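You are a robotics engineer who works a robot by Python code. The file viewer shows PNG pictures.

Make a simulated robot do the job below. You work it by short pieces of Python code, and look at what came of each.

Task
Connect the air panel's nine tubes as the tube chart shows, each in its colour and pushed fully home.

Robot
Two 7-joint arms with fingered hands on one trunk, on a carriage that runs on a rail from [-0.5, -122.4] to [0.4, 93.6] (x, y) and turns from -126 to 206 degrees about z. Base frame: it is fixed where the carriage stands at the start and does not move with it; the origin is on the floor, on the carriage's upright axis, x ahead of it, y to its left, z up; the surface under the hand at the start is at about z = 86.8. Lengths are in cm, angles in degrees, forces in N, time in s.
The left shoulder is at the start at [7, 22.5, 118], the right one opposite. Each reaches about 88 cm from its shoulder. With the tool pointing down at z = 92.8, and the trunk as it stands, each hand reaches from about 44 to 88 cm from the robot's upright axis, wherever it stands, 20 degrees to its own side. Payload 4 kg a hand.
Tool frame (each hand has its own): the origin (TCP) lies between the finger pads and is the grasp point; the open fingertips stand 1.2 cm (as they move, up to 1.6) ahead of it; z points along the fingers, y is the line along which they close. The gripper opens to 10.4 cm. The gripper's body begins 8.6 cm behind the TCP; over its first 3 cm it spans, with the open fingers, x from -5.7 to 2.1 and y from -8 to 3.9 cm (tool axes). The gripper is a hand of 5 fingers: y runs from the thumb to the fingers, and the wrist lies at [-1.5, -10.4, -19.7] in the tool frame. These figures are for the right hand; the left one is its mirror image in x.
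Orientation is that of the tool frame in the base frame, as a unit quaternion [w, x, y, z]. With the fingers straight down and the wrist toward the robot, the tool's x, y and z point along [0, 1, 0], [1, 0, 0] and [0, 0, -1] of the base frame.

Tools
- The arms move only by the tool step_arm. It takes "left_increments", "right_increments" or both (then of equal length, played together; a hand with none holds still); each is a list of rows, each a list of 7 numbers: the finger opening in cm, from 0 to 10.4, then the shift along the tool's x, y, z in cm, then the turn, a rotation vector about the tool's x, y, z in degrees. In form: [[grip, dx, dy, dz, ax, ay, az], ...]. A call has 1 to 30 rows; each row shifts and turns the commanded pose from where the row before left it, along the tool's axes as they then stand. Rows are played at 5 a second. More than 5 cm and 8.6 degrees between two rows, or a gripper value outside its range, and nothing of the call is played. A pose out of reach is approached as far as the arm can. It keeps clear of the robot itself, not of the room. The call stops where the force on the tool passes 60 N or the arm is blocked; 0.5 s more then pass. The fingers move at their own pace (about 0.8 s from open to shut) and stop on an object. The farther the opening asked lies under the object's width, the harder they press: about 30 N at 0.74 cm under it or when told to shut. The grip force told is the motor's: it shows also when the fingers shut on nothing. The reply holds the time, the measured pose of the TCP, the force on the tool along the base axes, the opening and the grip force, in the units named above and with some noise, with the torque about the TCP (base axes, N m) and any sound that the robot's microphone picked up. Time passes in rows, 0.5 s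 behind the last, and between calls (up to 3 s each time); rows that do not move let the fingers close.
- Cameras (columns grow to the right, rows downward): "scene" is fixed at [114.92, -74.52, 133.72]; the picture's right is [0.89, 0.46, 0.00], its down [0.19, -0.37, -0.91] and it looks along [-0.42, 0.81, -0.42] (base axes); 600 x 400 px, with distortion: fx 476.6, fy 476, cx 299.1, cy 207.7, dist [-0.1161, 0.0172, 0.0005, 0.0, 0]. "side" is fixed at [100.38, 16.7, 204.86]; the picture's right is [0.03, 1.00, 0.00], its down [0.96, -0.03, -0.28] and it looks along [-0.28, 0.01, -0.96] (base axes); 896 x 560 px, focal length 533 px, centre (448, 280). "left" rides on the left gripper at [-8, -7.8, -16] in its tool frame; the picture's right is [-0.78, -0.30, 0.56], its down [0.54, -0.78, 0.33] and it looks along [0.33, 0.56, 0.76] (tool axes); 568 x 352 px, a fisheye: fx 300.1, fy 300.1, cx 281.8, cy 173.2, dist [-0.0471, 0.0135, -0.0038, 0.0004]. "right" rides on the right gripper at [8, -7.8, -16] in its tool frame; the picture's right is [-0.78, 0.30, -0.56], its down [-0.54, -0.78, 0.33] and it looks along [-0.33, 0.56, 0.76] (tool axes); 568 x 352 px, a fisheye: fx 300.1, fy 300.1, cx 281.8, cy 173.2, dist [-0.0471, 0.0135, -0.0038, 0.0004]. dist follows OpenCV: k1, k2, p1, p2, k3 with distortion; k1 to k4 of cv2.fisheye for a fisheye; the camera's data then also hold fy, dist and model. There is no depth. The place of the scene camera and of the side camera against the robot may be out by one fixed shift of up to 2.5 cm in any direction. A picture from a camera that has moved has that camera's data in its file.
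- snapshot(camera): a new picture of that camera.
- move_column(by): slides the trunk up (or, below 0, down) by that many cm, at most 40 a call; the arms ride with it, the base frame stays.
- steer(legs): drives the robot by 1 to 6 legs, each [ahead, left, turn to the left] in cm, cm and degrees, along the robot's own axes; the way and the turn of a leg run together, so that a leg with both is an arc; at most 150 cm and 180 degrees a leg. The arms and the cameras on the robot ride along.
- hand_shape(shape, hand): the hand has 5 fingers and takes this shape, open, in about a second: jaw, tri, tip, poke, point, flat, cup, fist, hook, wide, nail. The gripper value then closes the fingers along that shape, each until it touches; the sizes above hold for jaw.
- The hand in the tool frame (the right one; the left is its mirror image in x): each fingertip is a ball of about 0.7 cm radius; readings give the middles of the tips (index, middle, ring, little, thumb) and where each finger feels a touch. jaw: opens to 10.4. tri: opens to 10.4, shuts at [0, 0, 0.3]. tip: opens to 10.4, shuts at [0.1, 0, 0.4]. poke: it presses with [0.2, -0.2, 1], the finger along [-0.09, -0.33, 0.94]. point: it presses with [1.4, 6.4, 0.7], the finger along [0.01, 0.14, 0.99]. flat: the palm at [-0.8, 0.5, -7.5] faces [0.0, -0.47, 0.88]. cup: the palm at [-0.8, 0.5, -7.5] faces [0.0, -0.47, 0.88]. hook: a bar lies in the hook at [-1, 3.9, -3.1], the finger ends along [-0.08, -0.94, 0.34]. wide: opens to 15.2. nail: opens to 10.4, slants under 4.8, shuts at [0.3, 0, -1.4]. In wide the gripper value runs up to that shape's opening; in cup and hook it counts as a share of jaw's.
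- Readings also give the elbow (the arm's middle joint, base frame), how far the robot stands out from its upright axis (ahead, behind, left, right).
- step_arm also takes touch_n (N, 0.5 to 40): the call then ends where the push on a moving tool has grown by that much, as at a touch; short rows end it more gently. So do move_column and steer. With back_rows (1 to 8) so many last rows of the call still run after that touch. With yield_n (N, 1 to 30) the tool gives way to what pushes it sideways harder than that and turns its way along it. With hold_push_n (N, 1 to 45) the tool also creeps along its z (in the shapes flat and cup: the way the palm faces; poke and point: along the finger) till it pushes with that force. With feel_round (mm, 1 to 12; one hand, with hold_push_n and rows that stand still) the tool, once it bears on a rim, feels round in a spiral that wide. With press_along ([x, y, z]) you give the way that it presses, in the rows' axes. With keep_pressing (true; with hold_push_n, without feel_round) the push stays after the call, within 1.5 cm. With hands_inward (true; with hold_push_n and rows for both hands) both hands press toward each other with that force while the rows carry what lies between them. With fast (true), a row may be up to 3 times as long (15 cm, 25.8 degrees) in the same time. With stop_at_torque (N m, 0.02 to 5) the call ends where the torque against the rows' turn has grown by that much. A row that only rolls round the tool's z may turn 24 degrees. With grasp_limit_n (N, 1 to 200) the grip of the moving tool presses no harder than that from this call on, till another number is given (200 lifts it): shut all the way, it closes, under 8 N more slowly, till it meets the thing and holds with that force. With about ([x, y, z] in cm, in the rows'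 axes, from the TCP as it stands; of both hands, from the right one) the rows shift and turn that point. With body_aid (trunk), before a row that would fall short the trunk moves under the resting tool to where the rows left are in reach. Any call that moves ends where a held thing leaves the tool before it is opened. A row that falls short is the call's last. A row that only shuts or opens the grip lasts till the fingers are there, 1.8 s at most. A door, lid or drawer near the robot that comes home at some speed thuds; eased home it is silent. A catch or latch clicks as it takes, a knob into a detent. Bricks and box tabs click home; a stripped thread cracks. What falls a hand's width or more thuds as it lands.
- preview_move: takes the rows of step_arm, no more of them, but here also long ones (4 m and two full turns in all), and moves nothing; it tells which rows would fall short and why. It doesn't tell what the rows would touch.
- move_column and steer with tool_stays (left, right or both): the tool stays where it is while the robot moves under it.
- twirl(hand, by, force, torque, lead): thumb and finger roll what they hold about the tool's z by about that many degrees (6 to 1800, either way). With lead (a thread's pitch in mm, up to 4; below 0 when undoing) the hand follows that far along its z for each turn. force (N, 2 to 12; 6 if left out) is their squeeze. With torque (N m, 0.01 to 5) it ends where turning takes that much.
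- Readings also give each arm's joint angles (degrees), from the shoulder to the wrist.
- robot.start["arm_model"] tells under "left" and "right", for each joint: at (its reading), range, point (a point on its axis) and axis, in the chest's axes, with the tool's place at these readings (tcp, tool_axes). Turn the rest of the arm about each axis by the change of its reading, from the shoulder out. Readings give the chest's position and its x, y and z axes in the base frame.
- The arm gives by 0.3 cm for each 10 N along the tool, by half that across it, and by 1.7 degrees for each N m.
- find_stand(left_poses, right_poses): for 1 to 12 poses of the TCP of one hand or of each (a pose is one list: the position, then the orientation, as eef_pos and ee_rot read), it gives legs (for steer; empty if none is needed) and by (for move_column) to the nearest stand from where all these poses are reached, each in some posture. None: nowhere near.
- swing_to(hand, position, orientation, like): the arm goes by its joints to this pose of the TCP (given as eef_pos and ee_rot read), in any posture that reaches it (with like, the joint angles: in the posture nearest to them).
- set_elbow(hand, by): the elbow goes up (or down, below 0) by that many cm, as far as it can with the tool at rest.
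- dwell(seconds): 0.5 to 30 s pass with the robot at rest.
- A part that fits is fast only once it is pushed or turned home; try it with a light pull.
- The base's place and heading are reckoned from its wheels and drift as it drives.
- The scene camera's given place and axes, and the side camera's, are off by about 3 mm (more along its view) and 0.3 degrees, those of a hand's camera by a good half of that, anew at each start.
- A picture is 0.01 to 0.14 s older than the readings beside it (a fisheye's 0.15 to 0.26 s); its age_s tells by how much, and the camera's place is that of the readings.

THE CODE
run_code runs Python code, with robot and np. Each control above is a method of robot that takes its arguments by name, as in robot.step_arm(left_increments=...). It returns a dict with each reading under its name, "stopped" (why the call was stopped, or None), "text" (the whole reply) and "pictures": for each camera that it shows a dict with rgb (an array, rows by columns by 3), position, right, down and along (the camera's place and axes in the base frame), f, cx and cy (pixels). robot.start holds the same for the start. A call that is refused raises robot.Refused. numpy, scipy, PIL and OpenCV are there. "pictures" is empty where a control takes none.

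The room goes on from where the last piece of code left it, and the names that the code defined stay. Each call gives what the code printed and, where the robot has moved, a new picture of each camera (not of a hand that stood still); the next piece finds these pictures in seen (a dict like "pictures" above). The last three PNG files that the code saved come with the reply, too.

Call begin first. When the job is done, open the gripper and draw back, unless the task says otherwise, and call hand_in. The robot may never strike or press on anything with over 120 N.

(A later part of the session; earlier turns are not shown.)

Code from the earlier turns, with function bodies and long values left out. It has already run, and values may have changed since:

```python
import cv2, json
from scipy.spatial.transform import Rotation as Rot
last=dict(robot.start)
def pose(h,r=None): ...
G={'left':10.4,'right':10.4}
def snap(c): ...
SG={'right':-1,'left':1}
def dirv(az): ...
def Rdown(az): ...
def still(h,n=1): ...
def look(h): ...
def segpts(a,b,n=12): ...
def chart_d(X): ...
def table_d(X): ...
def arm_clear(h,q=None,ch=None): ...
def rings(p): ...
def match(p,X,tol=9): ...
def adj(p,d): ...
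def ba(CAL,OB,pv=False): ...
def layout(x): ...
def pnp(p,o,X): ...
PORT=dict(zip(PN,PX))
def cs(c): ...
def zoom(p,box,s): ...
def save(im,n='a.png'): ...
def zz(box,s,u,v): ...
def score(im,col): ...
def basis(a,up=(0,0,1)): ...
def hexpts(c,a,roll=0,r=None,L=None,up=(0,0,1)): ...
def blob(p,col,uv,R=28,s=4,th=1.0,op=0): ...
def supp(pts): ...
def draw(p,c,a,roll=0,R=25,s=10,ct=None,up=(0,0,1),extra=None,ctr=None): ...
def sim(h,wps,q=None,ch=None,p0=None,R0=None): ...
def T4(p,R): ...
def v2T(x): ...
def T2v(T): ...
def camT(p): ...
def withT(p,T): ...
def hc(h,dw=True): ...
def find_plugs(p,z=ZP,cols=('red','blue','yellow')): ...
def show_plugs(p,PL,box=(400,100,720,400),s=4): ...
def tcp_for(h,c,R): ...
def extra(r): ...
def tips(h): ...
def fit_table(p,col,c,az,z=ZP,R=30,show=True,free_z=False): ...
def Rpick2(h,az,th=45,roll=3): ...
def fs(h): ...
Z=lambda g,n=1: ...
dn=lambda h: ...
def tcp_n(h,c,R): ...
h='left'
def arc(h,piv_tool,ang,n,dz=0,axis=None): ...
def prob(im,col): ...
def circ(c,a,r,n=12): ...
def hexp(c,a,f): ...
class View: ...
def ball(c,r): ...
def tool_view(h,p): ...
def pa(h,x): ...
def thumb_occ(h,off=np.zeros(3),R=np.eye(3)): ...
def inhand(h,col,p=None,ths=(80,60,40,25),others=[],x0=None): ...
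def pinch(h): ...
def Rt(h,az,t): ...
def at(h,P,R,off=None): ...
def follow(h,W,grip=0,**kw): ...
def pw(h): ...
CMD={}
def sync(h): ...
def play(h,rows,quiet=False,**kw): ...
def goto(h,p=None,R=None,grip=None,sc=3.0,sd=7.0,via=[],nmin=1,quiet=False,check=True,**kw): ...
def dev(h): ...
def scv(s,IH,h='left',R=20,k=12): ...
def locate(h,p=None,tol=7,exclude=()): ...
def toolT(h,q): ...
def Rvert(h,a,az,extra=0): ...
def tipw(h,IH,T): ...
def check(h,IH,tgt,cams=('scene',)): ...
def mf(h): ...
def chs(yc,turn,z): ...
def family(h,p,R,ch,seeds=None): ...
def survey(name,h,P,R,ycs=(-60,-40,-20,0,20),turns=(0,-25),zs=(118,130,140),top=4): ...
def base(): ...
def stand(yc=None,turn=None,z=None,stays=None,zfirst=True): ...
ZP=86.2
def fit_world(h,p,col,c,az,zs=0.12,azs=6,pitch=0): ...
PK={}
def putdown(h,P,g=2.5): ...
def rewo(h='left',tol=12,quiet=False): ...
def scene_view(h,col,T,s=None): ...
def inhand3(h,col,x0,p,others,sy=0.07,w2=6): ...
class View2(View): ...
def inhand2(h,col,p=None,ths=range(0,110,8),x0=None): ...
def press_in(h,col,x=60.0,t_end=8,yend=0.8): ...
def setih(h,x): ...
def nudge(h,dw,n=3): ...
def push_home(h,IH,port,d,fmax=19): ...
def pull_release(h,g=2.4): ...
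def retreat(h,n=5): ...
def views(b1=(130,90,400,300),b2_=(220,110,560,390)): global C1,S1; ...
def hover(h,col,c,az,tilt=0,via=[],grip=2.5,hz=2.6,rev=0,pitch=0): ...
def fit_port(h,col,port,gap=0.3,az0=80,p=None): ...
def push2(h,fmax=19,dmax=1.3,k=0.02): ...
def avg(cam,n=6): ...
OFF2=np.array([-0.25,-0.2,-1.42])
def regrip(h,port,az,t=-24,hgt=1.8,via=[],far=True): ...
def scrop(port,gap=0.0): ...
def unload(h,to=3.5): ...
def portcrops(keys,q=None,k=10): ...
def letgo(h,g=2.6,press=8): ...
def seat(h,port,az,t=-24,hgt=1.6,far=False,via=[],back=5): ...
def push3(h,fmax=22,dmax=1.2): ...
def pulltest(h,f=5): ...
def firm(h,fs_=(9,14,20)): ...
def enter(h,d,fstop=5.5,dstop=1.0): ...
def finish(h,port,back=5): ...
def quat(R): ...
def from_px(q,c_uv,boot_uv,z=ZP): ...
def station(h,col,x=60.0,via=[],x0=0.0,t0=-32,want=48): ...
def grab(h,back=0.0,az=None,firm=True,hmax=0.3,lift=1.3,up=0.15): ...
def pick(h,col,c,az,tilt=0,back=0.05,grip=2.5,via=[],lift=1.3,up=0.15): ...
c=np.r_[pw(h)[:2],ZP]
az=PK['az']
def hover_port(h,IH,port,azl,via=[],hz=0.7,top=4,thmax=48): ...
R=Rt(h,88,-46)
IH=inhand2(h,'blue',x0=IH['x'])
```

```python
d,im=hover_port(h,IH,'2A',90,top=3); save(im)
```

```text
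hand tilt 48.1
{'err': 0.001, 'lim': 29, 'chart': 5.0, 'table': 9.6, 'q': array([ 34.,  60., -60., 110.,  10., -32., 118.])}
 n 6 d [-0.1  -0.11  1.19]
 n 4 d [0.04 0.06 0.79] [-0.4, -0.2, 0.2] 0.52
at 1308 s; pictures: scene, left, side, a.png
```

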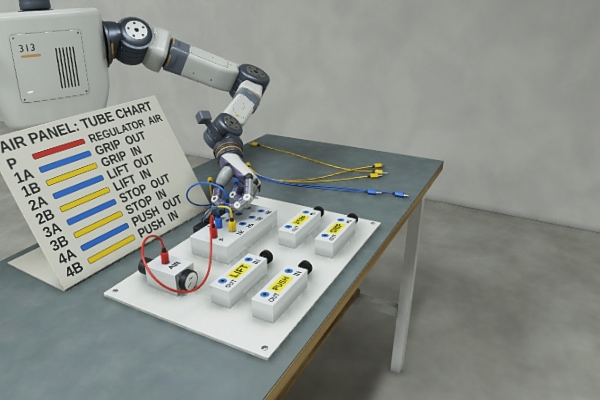

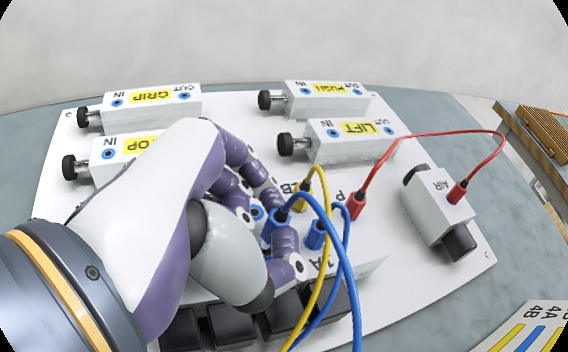

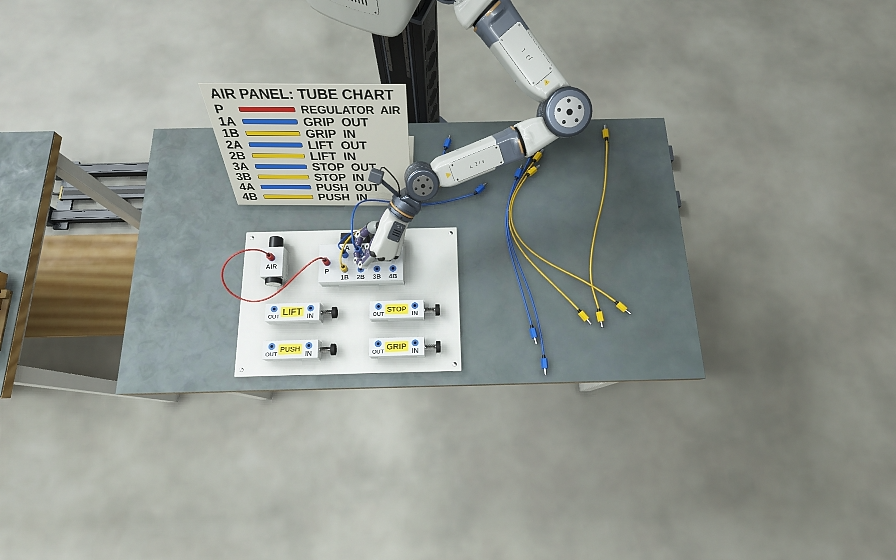

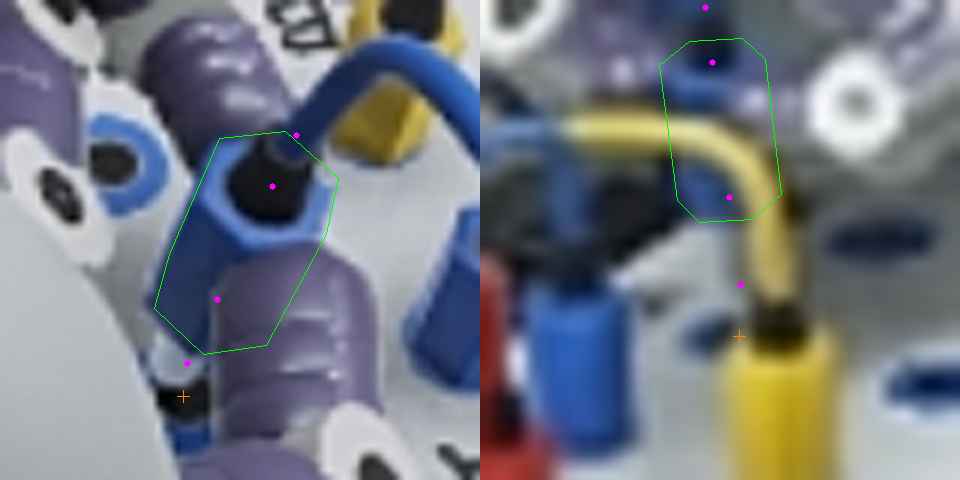

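```python
goto(h,CMD[h][0]+[-0.03,-0.1,0],sc=0.3)
why=enter(h,d,dstop=0.8,fstop=5); ims=[zoom(look(h),(235,170,325,280),4)]
def upright(h,port,az,t=-22,hgt=1.95):
    F=unload(h,1.0); play(h,Z(2.6,3),quiet=True); sync(h); im=zoom(look(h),(235,170,325,280),4)
    R=Rt(h,az,t); r=goto(h,at(h,PORT[port]+[0,0,hgt],R,OFF2),R,sc=0.3,sd=3,touch_n=3); print(' upright',mf(h),last.get(h+'_touch'))
    return [im,zoom(look(h),(235,170,325,280),4)]
if why=='in': ims+=upright(h,'2A',90)
save(np.hstack(ims))
```

```text
enter 0.09:0.5/0.4 0.10:1.7/0.9 0.19:3.2/1.0 0.21:4.0/0.7 0.34:6.0/1.1 rim w 0.62 tq 0.05 moved [-0.02 -0.11] [[-0.34, 0.44, -1.28], None, None, None, [-0.28, -0.81, -1.5]]
at 1315 s; pictures: scene, left, side, a.png
```

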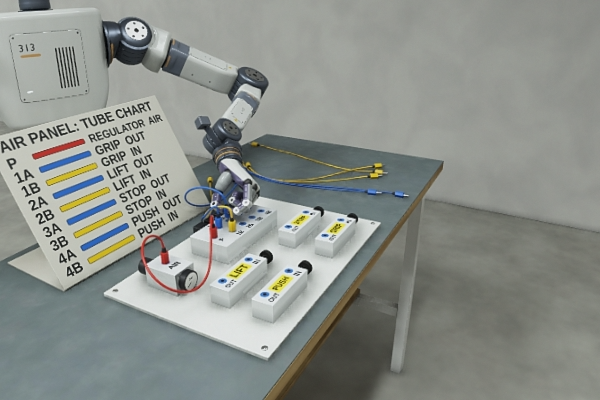

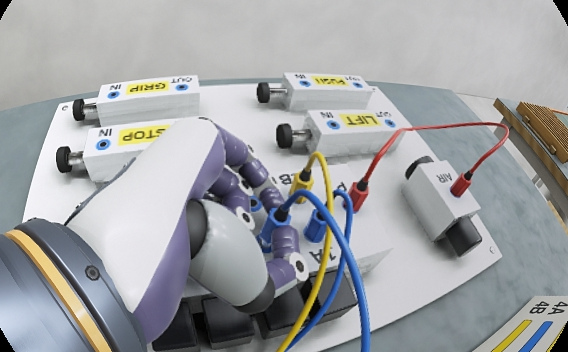

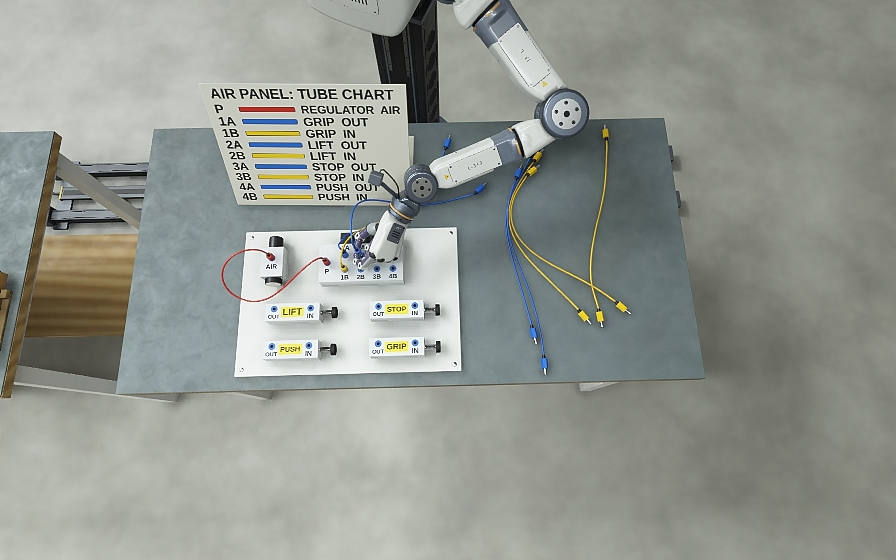

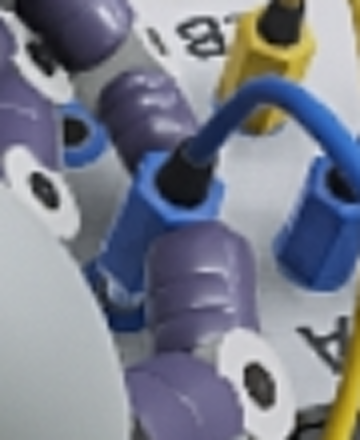

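```python
print(mf(h),last[h+'_wrist_torque']); I2=inhand2(h,'blue',x0=IH['x']); print(I2['x'])
d2,n,im=check(h,I2,PORT['2A']); print(d2,n)
q=hc(h); save(np.hstack([im,cv2.resize(zoom(q,(250,215,290,260),10),(426,480))]))
```

```text
[ 0.27 -0.49  5.84] [0.1, -0.01, 0.01]
[ 0.5   0.09  0.22 54.66 -4.27  6.49]
[ 0.01 -0.12 -0.42] 6
at 1317 s; pictures: scene, side, a.png
```

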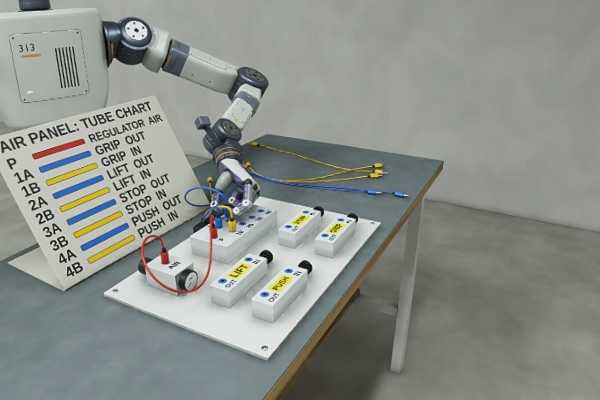

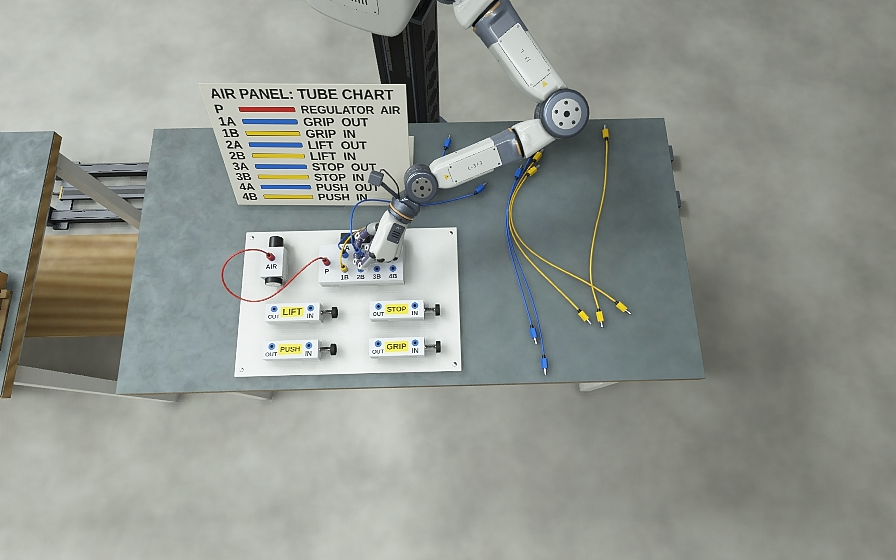

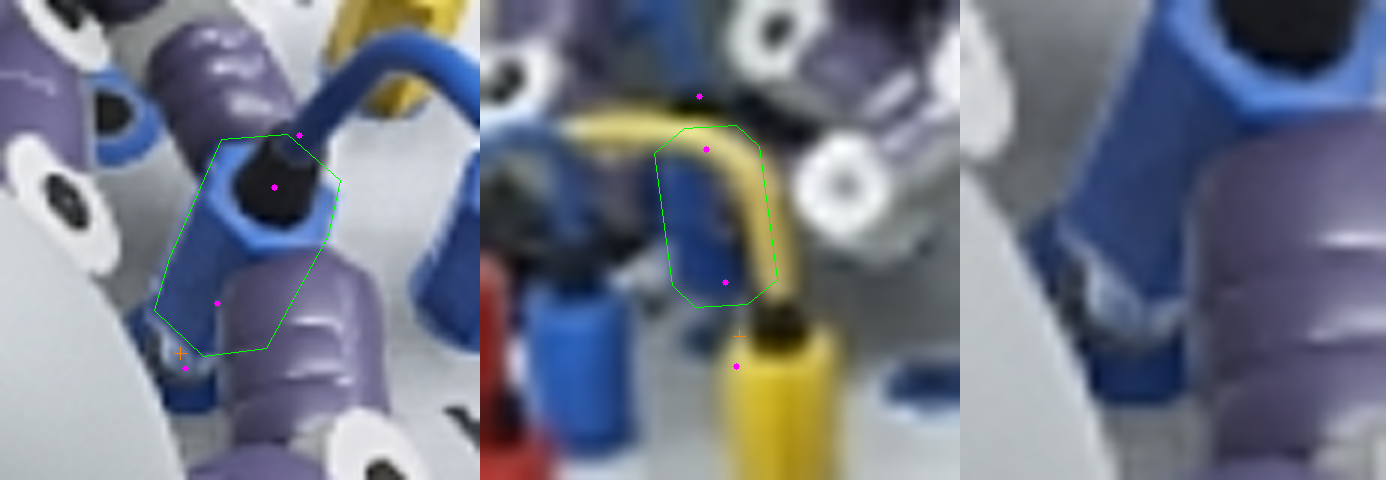

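```python
z0=pose(h)[0][2]
for dy,dz in((0.15,0),(0.15,-0.08),(0.08,-0.12),(0,-0.12),(0,-0.12),(0,-0.12)):
    F,s_=nudge(h,[0,dy,dz]); dep=0.4+z0-pose(h)[0][2]; print(round(dep,2),F,last[h+'_grip_width'],last[h+'_wrist_torque'],pw(h),[i for i,t_ in enumerate(last.get(h+'_touch') or []) if t_])
    if dep>0.85 or F[2]>8: break
I2=inhand2(h,'blue',x0=IH['x']); print(I2['x']); d2,n,im=check(h,I2,PORT['2A']); print(d2); save(im)
```

```text
0.42 [-0.25 -0.95  4.98] 0.61 [0.06, -0.01, 0.01] [60.57 -0.99 93.1 ] [0, 4]
0.63 [ 0.22 -2.16  3.04] 0.61 [0.02, 0.01, -0.01] [60.62 -0.88 92.89] [0, 4]
0.75 [ 0.77 -3.15  3.14] 0.61 [-0.02, 0.01, 0.0] [60.65 -0.71 92.77] [0, 4]
0.77 [ 0.4  -2.71  4.56] 0.61 [0.04, -0.01, 0.0] [60.67 -0.73 92.75] [0, 4]
0.73 [ 0.15 -2.68  5.61] 0.61 [0.04, 0.0, 0.0] [60.45 -0.74 92.79] [0, 4]
0.75 [ 0.2  -2.76  5.85] 0.61 [0.0, 0.0, 0.02] [60.47 -0.76 92.77] [0, 4]
[ 0.54  0.13  0.23 50.9  -4.52  2.1 ]
[ 0.04 -0.06 -0.85]
at 1324 s; pictures: scene, left, side, a.png
```

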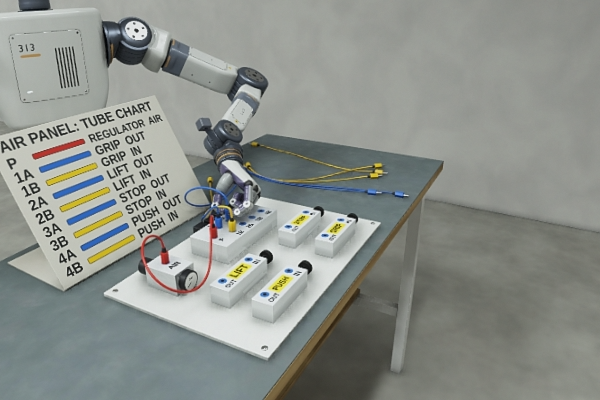

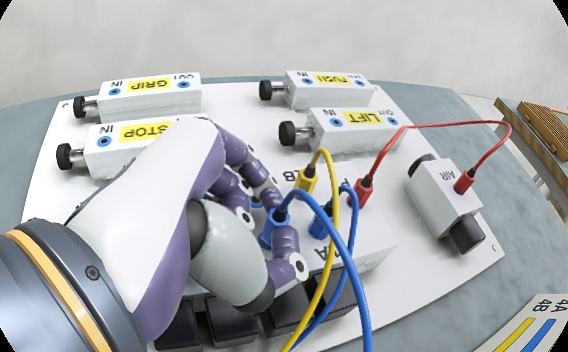

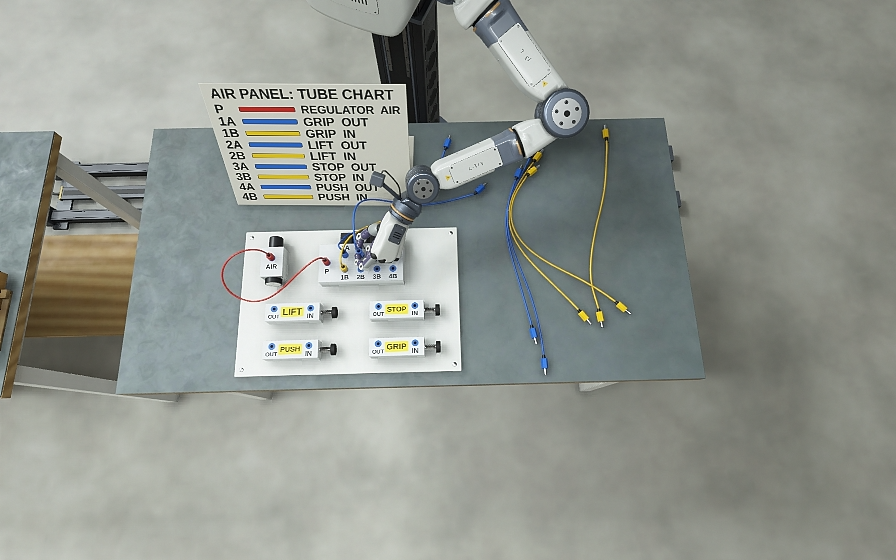

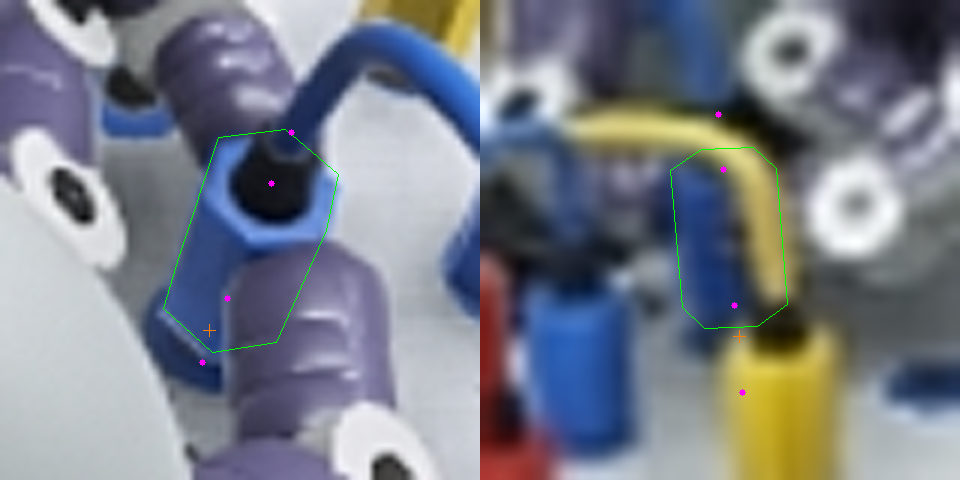

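```python
def upright(h,port,az,t=-22,hgt=2.1):
    F=mf(h); nudge(h,np.r_[np.clip(0.05*F[:2],-.15,.15),0.05*max(F[2]-1,0)]); play(h,Z(2.6,3),quiet=True); sync(h); im=zoom(look(h),(235,170,325,280),4)
    R=Rt(h,az,t); r=goto(h,at(h,PORT[port]+[0,0,hgt],R,OFF2),R,sc=0.3,sd=3,touch_n=3); print(' upright',mf(h),last.get(h+'_touch'))
    return [im,zoom(look(h),(235,170,325,280),4)]
def seat(h,port,az,t=-22,hgt=2.1,far=False,via=[],back=5):
    ok,ims=regrip(h,port,az,t,hgt,via,far); save(np.hstack(ims),'b.png')
    if not ok: raise RuntimeError('no grip')
    if last[h+'_grip_width']>0.76: raise RuntimeError('on the corners')
    return finish(h,port,back)
ims=upright(h,'2A',90); save(np.hstack(ims),'c.png')
fast=seat(h,'2A',90)
```

```text
upright [-0.18 -0.12 -0.04] None
rewo n 6 e 0.1 d [ 0.02 -0.11 -0.12] dev [ 0.12 -0.01 -0.14] WO [-0.16  0.08 -0.42]
 shut [0.66 0.23 0.89] 0.85 [[-0.07, 0.31, -0.96], None, None, None, [-0.34, -1.02, -1.47]]
 firm ['9N w0.7 F[-0.6 -0.1  1.5]', '14N w0.64 F[-0.4  0.2  2.1]', '20N w0.63 F[-0.5 -0.1  1.7]'] [[0.0, 0.38, -0.79], None, None, None, [-0.05, -0.91, -1.01]]
  >> ['heard: snap']
 push 0.01:5/1 0.18:7/1 0.22:9/1 0.30:12/1 0.67:10/1* 0.69:14/0 0.72:17/2 0.74:20/3 0.93:22/3 1.15:23/1 force w 0.8
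 pull 0.01:1.2 0.04:0.0 0.09:-0.1 0.21:-2.2 0.37:-3.0 0.48:-3.3 w 0.39
2A NOT FAST
at 1376 s; pictures: scene, left, side, c.png, b.png, a.png
```

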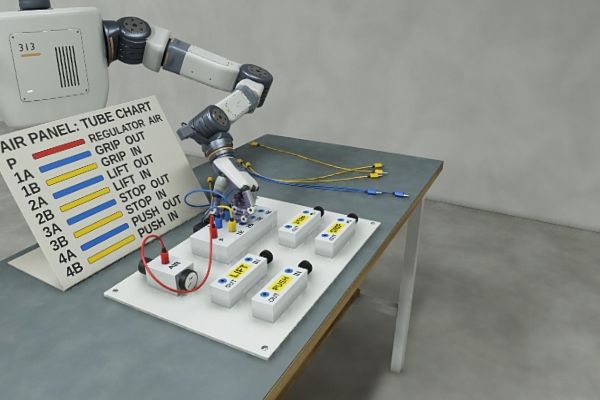

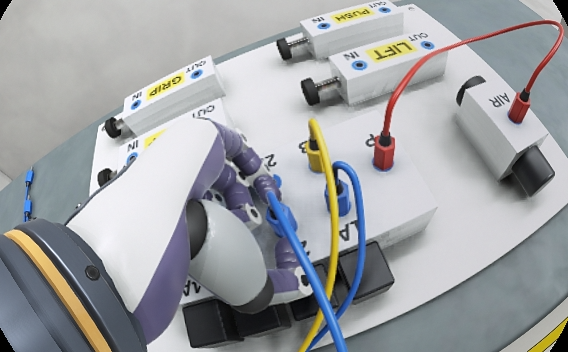

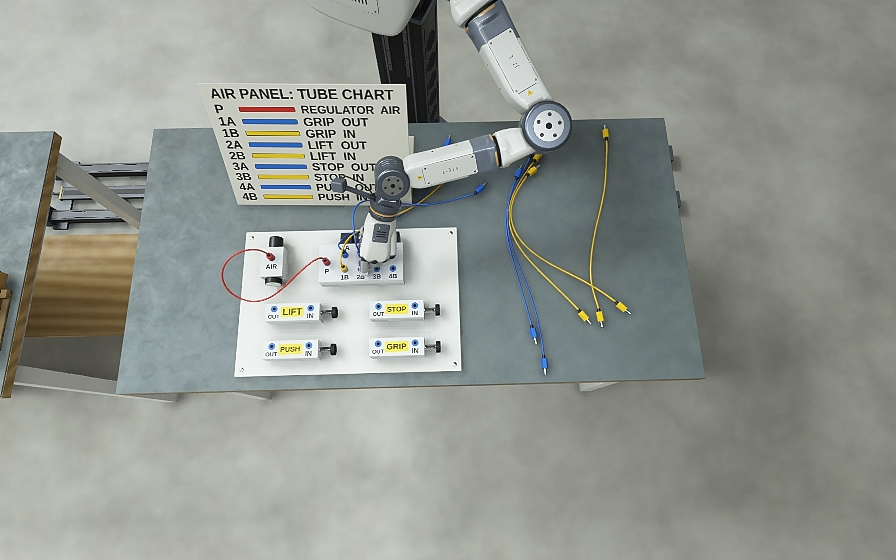

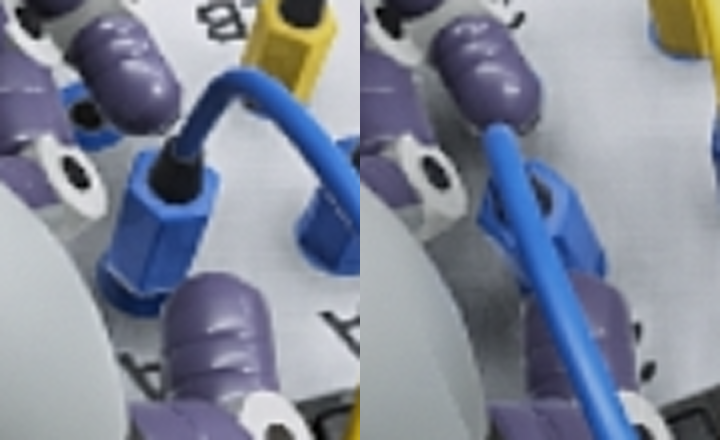

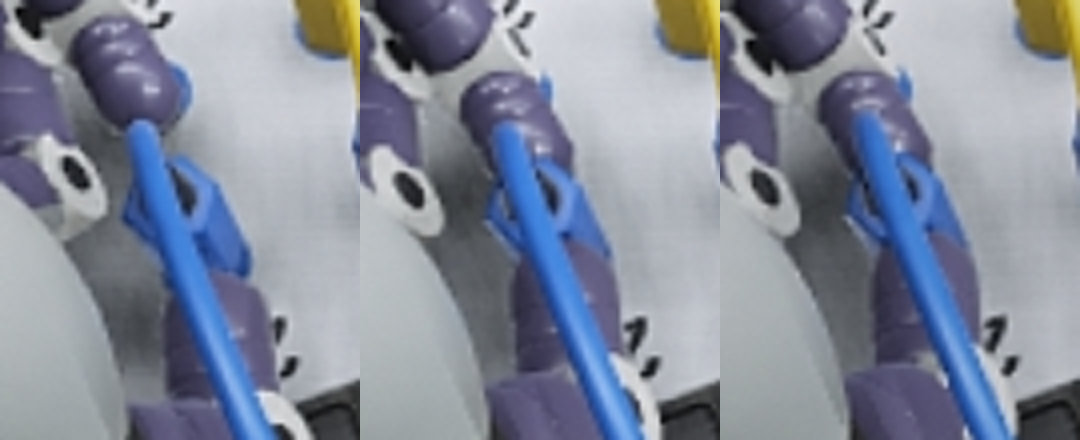

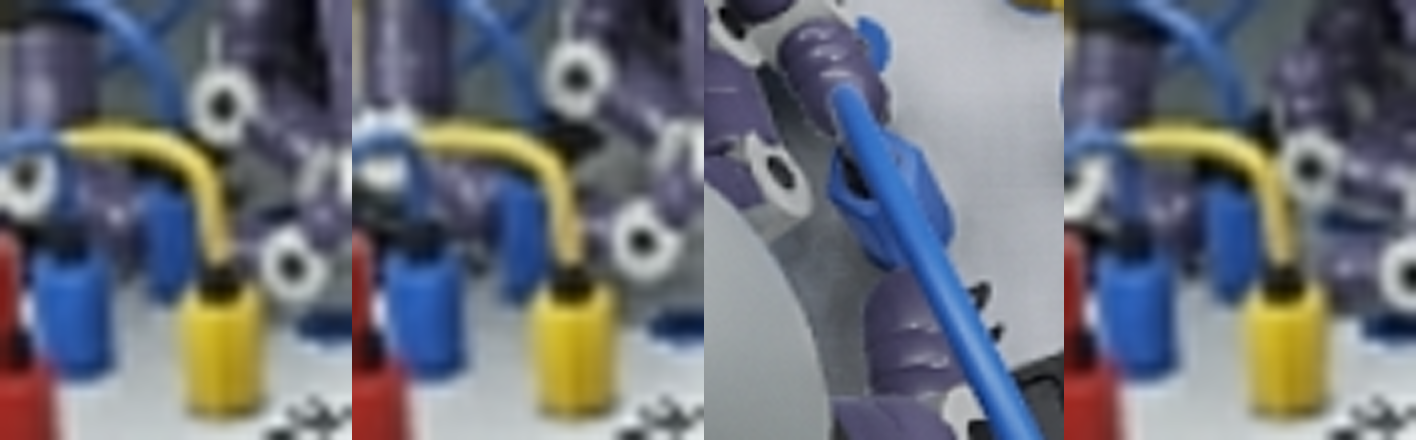

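```python
def retest(h,port,az,t=-22,hgt=1.4,back=5,far=False):
    ok,ims=regrip(h,port,az,t,hgt,far=far); ims=[ims[-1],scrop(port)]
    fast=pulltest(h); ims.append(scrop(port)); print(port,'FAST' if fast else 'NOT FAST')
    letgo(h,press=10 if fast else 22)
    if fast and back: retreat(h,back)
    ims.append(scrop(port)); save(np.hstack(ims)); return fast
fast=retest(h,'2A',90)
```

```text
rewo n 5 e 0.1 d [ 0.18 -0.01  0.1 ] dev [-0.02 -0.05  0.05] WO [ 0.02  0.07 -0.32]
 shut [-1.04  0.83  0.72] 0.76 [[-0.22, 0.38, -1.09], None, None, None, [-0.16, -0.83, -1.36]]
 firm ['9N w0.73 F[-1.5  0.2  1.6]', '14N w0.72 F[-1.1  0.5  1.5]', '20N w0.66 F[ 0.6 -0.2  2.6]'] [[0.05, 0.41, -0.85], None, None, None, [0.03, -0.9, -0.92]]
 pull 0.01:0.8 0.02:-1.8 -0.06:-4.8 0.13:-7.0 w 0.56
2A FAST
 retreat [-0.1, 0.6, 0.2] None
at 1405 s; pictures: scene, left, side, a.png
```

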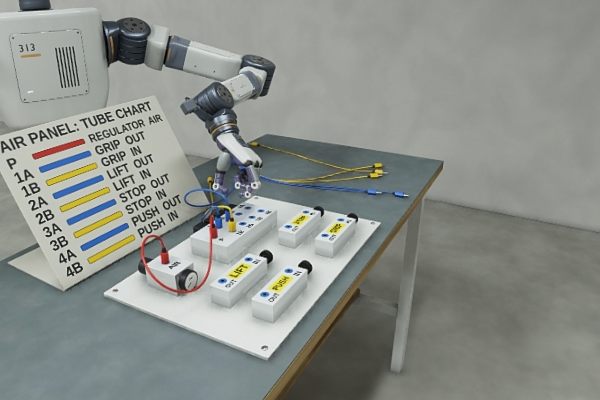

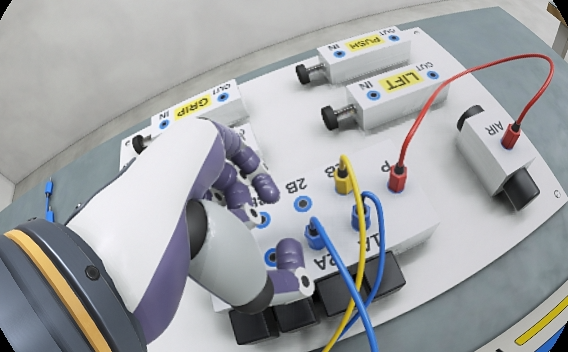

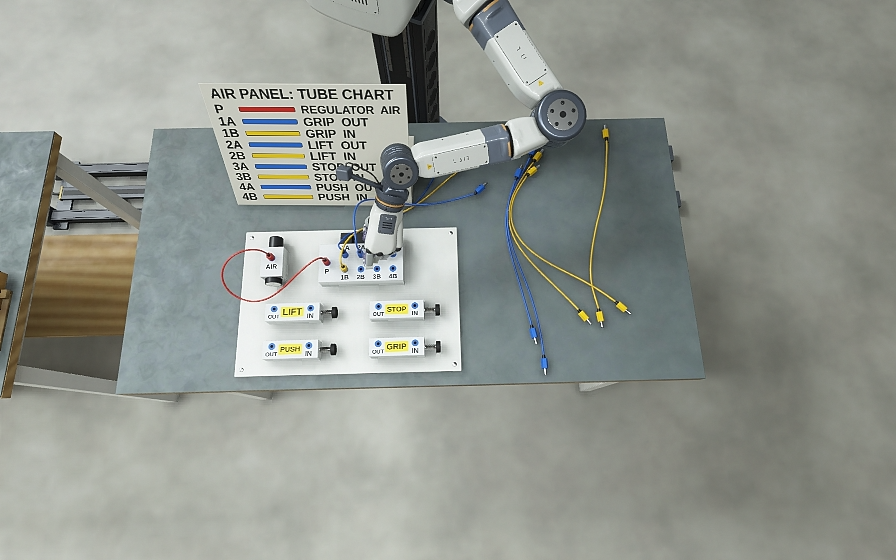

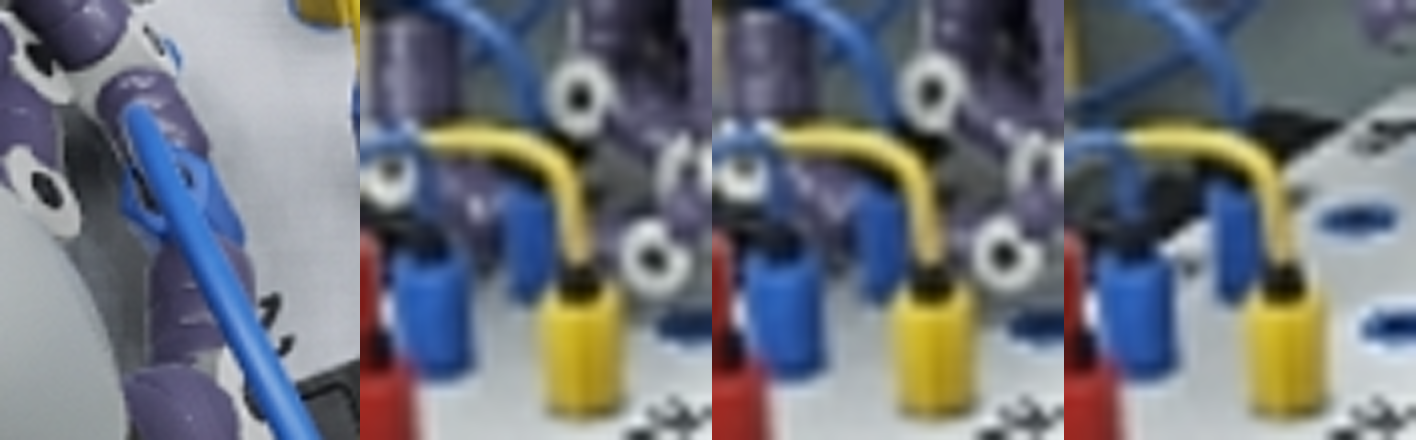

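```python
goto(h,CMD[h][0]+[2,4,4],sc=1.5,touch_n=3)
R=Rt(h,90,0); goto(h,at(h,[55,33,100],R),R,via=[(at(h,[63,18,102],R),R)]); print(last['left_joint angles']); rewo(h)
S1=avg('side',3); save(zoom(S1,(320,110,660,390),3),'b.png')
pl=[p_ for p_ in find_plugs(S1,cols=('blue',)) if np.linalg.norm(p_['c'][:2]-[43,27])<4]; print(pl)
for az_ in(110,120):
    R=Rt(h,az_,0); P_=pl[0]['c']; print(az_,sim(h,[(at(h,np.r_[P_[:2],92],R),R),(at(h,np.r_[P_[:2],86.3],R),R)]))
survey('near',h,pl[0]['c'],Rt(h,118,0),(-15,-5,5),(-25,-10,0),(124,130,136),top=8);
```

```text
[59.6, 110.0, -78.0, 128.8, 52.4, -48.2, 63.4]
rewo n 5 e 0.05 d [ 0.02  0.08 -0.13] dev [ 0.14 -0.06  0.25] WO [ 0.04  0.15 -0.45]
[{'col': 'blue', 'c': array([43.34, 27.35, 86.25]), 'az': 120, 'q': np.float64(1.2), 'A': 62}]
110 {'err': 0.145, 'lim': 2, 'chart': 4.3, 'table': 12.2, 'q': array([  51.,   90., -105.,  141.,    7.,  -76.,  123.])}
120 {'err': 0.136, 'lim': 2, 'chart': 3.9, 'table': 12.2, 'q': array([  50.,   87., -102.,  141.,   13.,  -84.,  130.])}
near 26
    (3.9, -15, -25, 124, (18, 3.9, 12.2, array([ 23., 113., -92., 126.,  -6., -42., 142.])))
    (3.9, -15, -25, 130, (22, 3.9, 12.2, array([ 12., 103., -87., 118., -12., -46., 150.])))
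    (3.9, -15, -25, 136, (19, 3.9, 12.2, array([  1.,  93., -79., 109., -15., -47., 153.])))
    (3.9, -15, -10, 124, (20, 3.9, 12.2, array([ 14.,  99., -63., 124.,  16., -49., 111.])))
    (3.9, -15, -10, 130, (27, 3.9, 12.2, array([  8.,  90., -61., 117.,   8., -49., 114.])))
    (3.9, -15, -10, 136, (37, 3.9, 12.2, array([  2.,  81., -57., 107.,   2., -47., 115.])))
    (3.9, -15, 0, 124, (24, 3.9, 12.2, array([ 20.,  83., -54., 120.,  24., -58.,  89.])))
    (3.9, -15, 0, 130, (31, 3.9, 12.2, array([ 15.,  76., -55., 113.,  16., -54.,  91.])))
at 1411 s; pictures: scene, left, side, b.png
```

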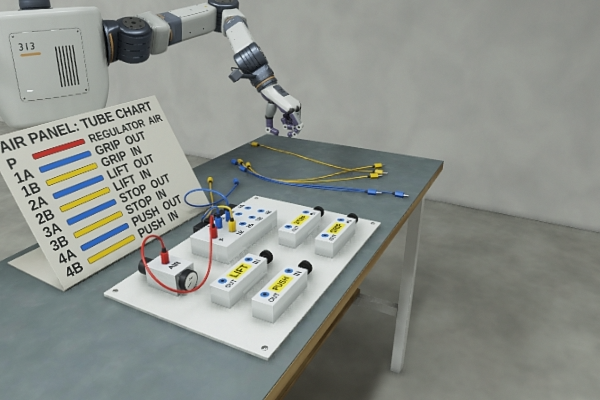

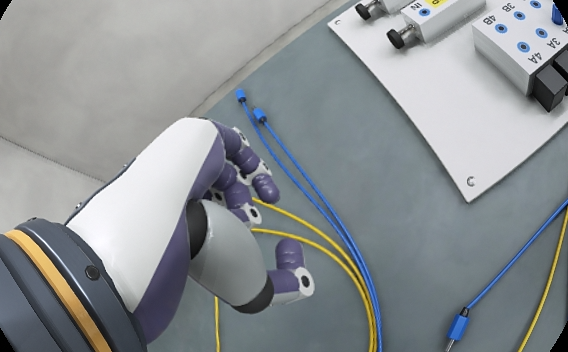

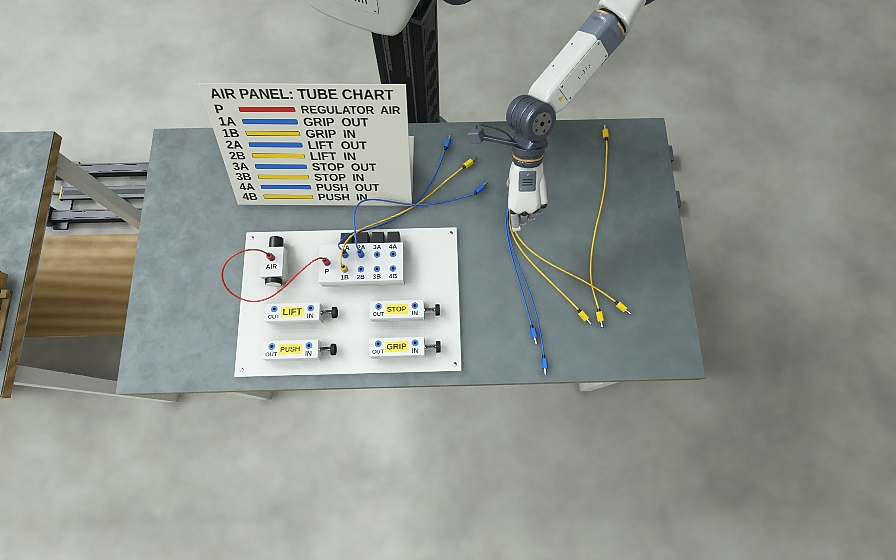

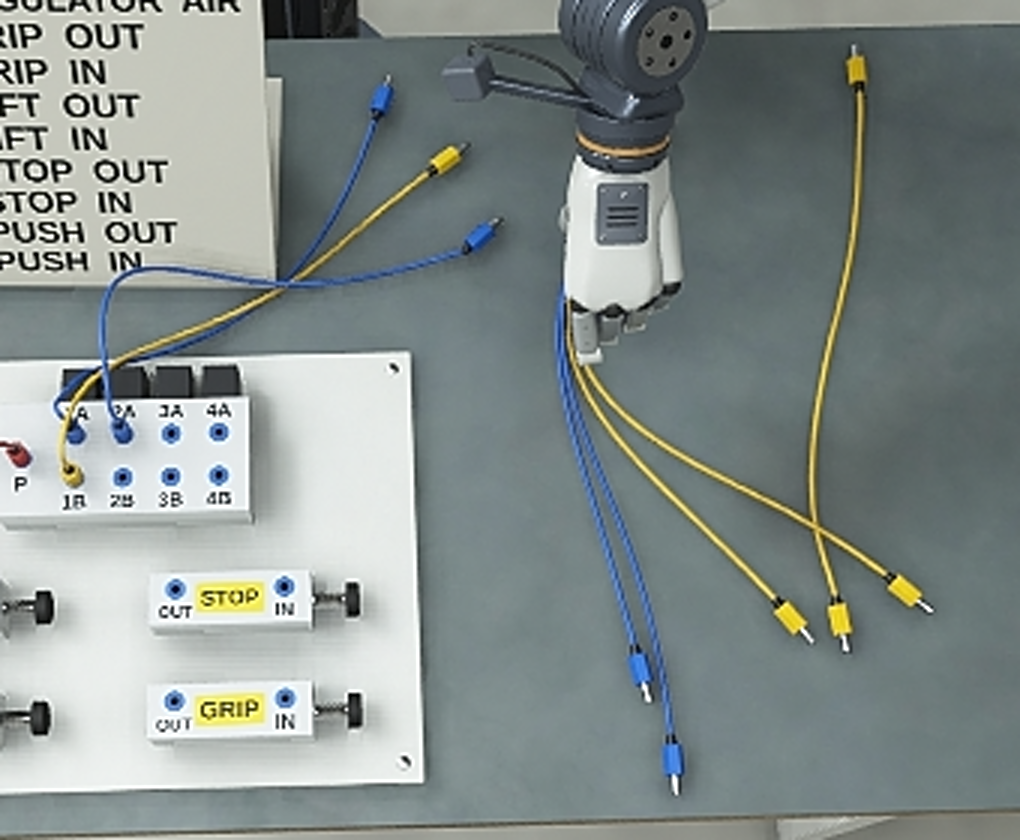

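```python
def multi(h,poses,ycs,turns,zs,top=6):
    res=[]
    for yc in ycs:
        for t in turns:
            for z in zs:
                sc_=[]
                for P_,R in poses:
                    f=family(h,at(h,P_,R),R,chs(yc,t,z))
                    if not f: sc_=None; break
                    b=max(f,key=lambda r:min(r[1],r[2]*8,r[3]*5)); sc_.append((int(b[1]),float(b[2])))
                if sc_: res.append((min(min(a,b*8) for a,b in sc_),yc,t,z,sc_))
    res.sort(key=lambda r:-r[0])
    for r in res[:top]: print('  ',r)
    return res
STN=[([60,10.2,89.6],Rt(h,90,-32)),([60,10,89.4],Rt(h,90,5))]
multi(h,[([43.3,27.3,86.3],Rt(h,123,0))]+STN,(-20,-10),(-20,-10,0),(126,132,138))
print(); multi(h,STN+[(PORT['LO']+[0,0,2.5],Rt(h,60,-48)),(PORT['LO']+[0,0,1.5],Rt(h,60,-22))],(-20,-10,0),(-25,-10),(120,126,132));
```

```text
   (31.2, -20, -10, 132, [(35, 3.9), (60, 8.9), (46, 5.4)])
   (31.2, -20, -10, 138, [(44, 3.9), (70, 7.3), (54, 5.8)])
   (31.2, -20, 0, 132, [(38, 3.9), (66, 7.8), (53, 4.4)])
   (31.2, -20, 0, 138, [(48, 3.9), (65, 7.2), (54, 4.7)])
   (31.2, -10, -20, 138, [(33, 3.9), (56, 9.6), (46, 7.1)])
   (31.2, -10, -10, 138, [(35, 3.9), (61, 9.6), (52, 6.7)])

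   (38, -20, -25, 132, [(54, 9.6), (38, 6.8), (38, 7.3), (64, 5.9)])
   (27, -10, -25, 132, [(44, 9.6), (34, 7.1), (27, 8.0), (58, 6.0)])
   (27, 0, -25, 132, [(39, 9.6), (36, 7.2), (27, 3.5), (44, 6.7)])
   (20.8, 0, -25, 126, [(32, 9.6), (29, 7.2), (43, 2.6), (43, 5.7)])
   (18, -20, -25, 126, [(46, 9.6), (32, 6.6), (18, 5.4), (35, 5.4)])
   (17.6, 0, -25, 120, [(25, 9.6), (24, 7.0), (52, 2.2), (52, 2.7)])
at 1411 s; pictures: none, as the robot has not moved
```

```python
stand(-17,-20,134,stays='left'); print(last['left_joint angles']); rewo(h)
IH=pick(h,'blue',[43.34,27.35],123,back=0.15,up=0.2); print(last['left_joint angles'])
```

```text
stand [ -0.25 -17.4  -19.8 ] [  0.   -17.19 133.8 ] clear (18.4, 26.1) (33.3, 47.2) elbow [21.28, 34.1, 140.47]
[35.2, 107.2, -80.3, 95.5, 88.5, -9.5, 18.6]
rewo n 6 e 0.05 d [ 0.03 -0.06 -0.06] dev [ 0.   -0.01  0.  ] WO [ 0.07  0.1  -0.5 ]
{'err': 0.001, 'lim': 2, 'chart': 4.0, 'table': 12.3, 'q': array([  81.,   98., -145.,  111.,   -2.,  -45.,  131.])}
plug [43.48 27.3  86.16] 127.7 roll 23 shift [ 0.14 -0.05 -0.04] [ 0.12  0.03 -0.05]
pressed [43.37 27.23 86.15] [[-0.58, 1.62, -0.72], None, None, None, None]
shut up 0.2 0.95 [[-0.55, 0.62, -1.41], None, None, None, [-0.11, -1.1, -1.37]]
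 w [0.72, 0.57, 0.56] [[-0.41, 0.46, -1.44], None, None, None, [-0.38, -0.86, -1.38]]
 inhand [ 0.15  0.01  0.02 97.06 -5.78 15.06]
[70.9, 97.2, -133.6, 112.8, 3.0, -48.4, 132.6]
at 1439 s; pictures: scene, right, left, side, a.png
```

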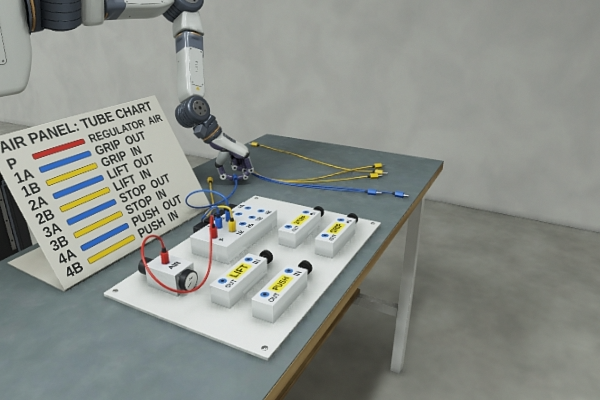

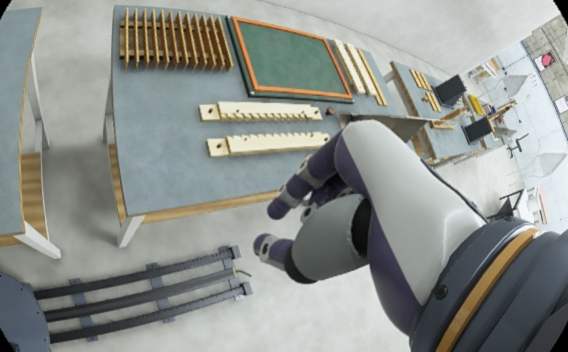

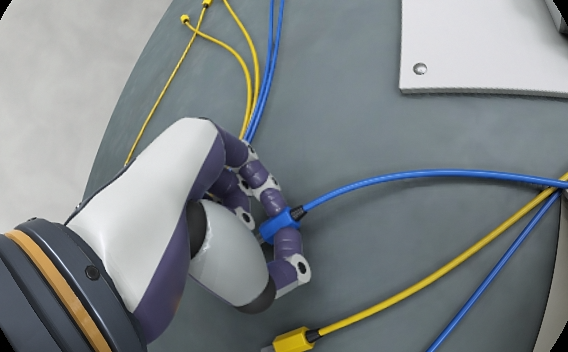

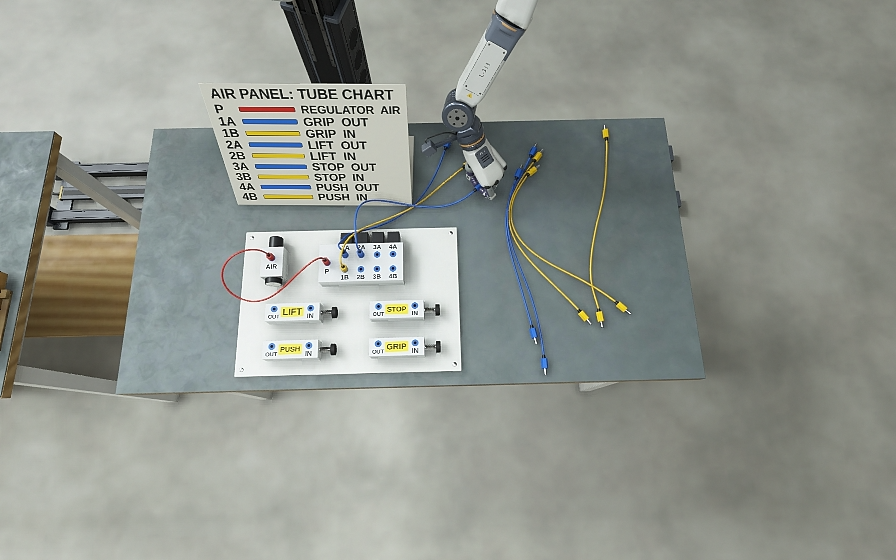

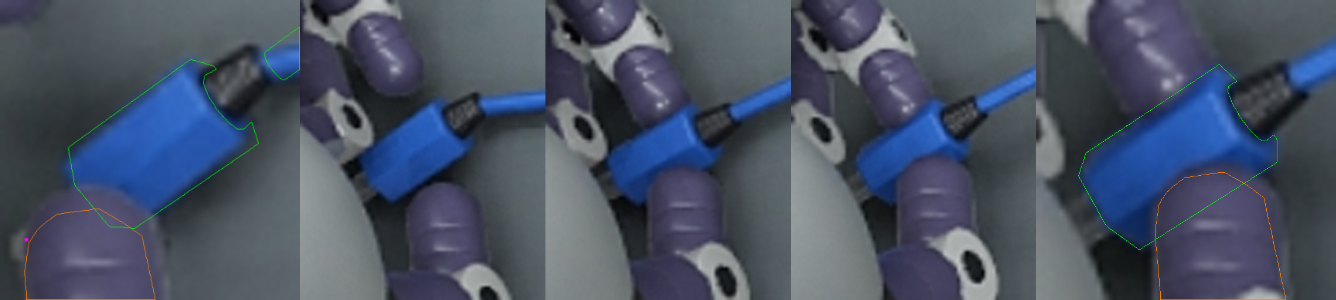

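```python
IH=station(h,'blue',via=[(CMD[h][0]+[1,0,4],CMD[h][1]),(at(h,[56,22,94],Rt(h,100,-20)),Rt(h,100,-20))],x0=IH['x'][0]); print(last['left_joint angles'])
```

```text
rewo n 8 e 0.12 d [-0.06  0.03  0.09] dev [ 0.1   0.08 -0.05] WO [ 0.01  0.12 -0.41]
  arc [59.58 10.2  89.44] [-0.85, 1.91, 0.66] 0.67 [ 0.27 -0.2   0.17 76.39 -0.74 10.33]
  t-15 [59.67 10.18 89.43] [-0.43, 2.62, 0.94] 0.67 [ 0.29 -0.12  0.15 58.12 -1.74  7.95]
  t-7 [59.75 10.21 89.42] [-0.42, 1.79, 1.44] 0.68 [ 0.24 -0.02  0.19 47.75 -0.45  6.72]
 inhand [ 0.43  0.    0.22 59.07 -0.12 12.75] [2.2  0.05 0.24] 0.56 [[-0.25, 0.45, -1.32], None, None, None, [-0.32, -0.8, -1.45]]
[45.1, 88.0, -81.2, 99.9, 49.7, -18.8, 66.3]
at 1456 s; pictures: scene, left, side, b.png
```

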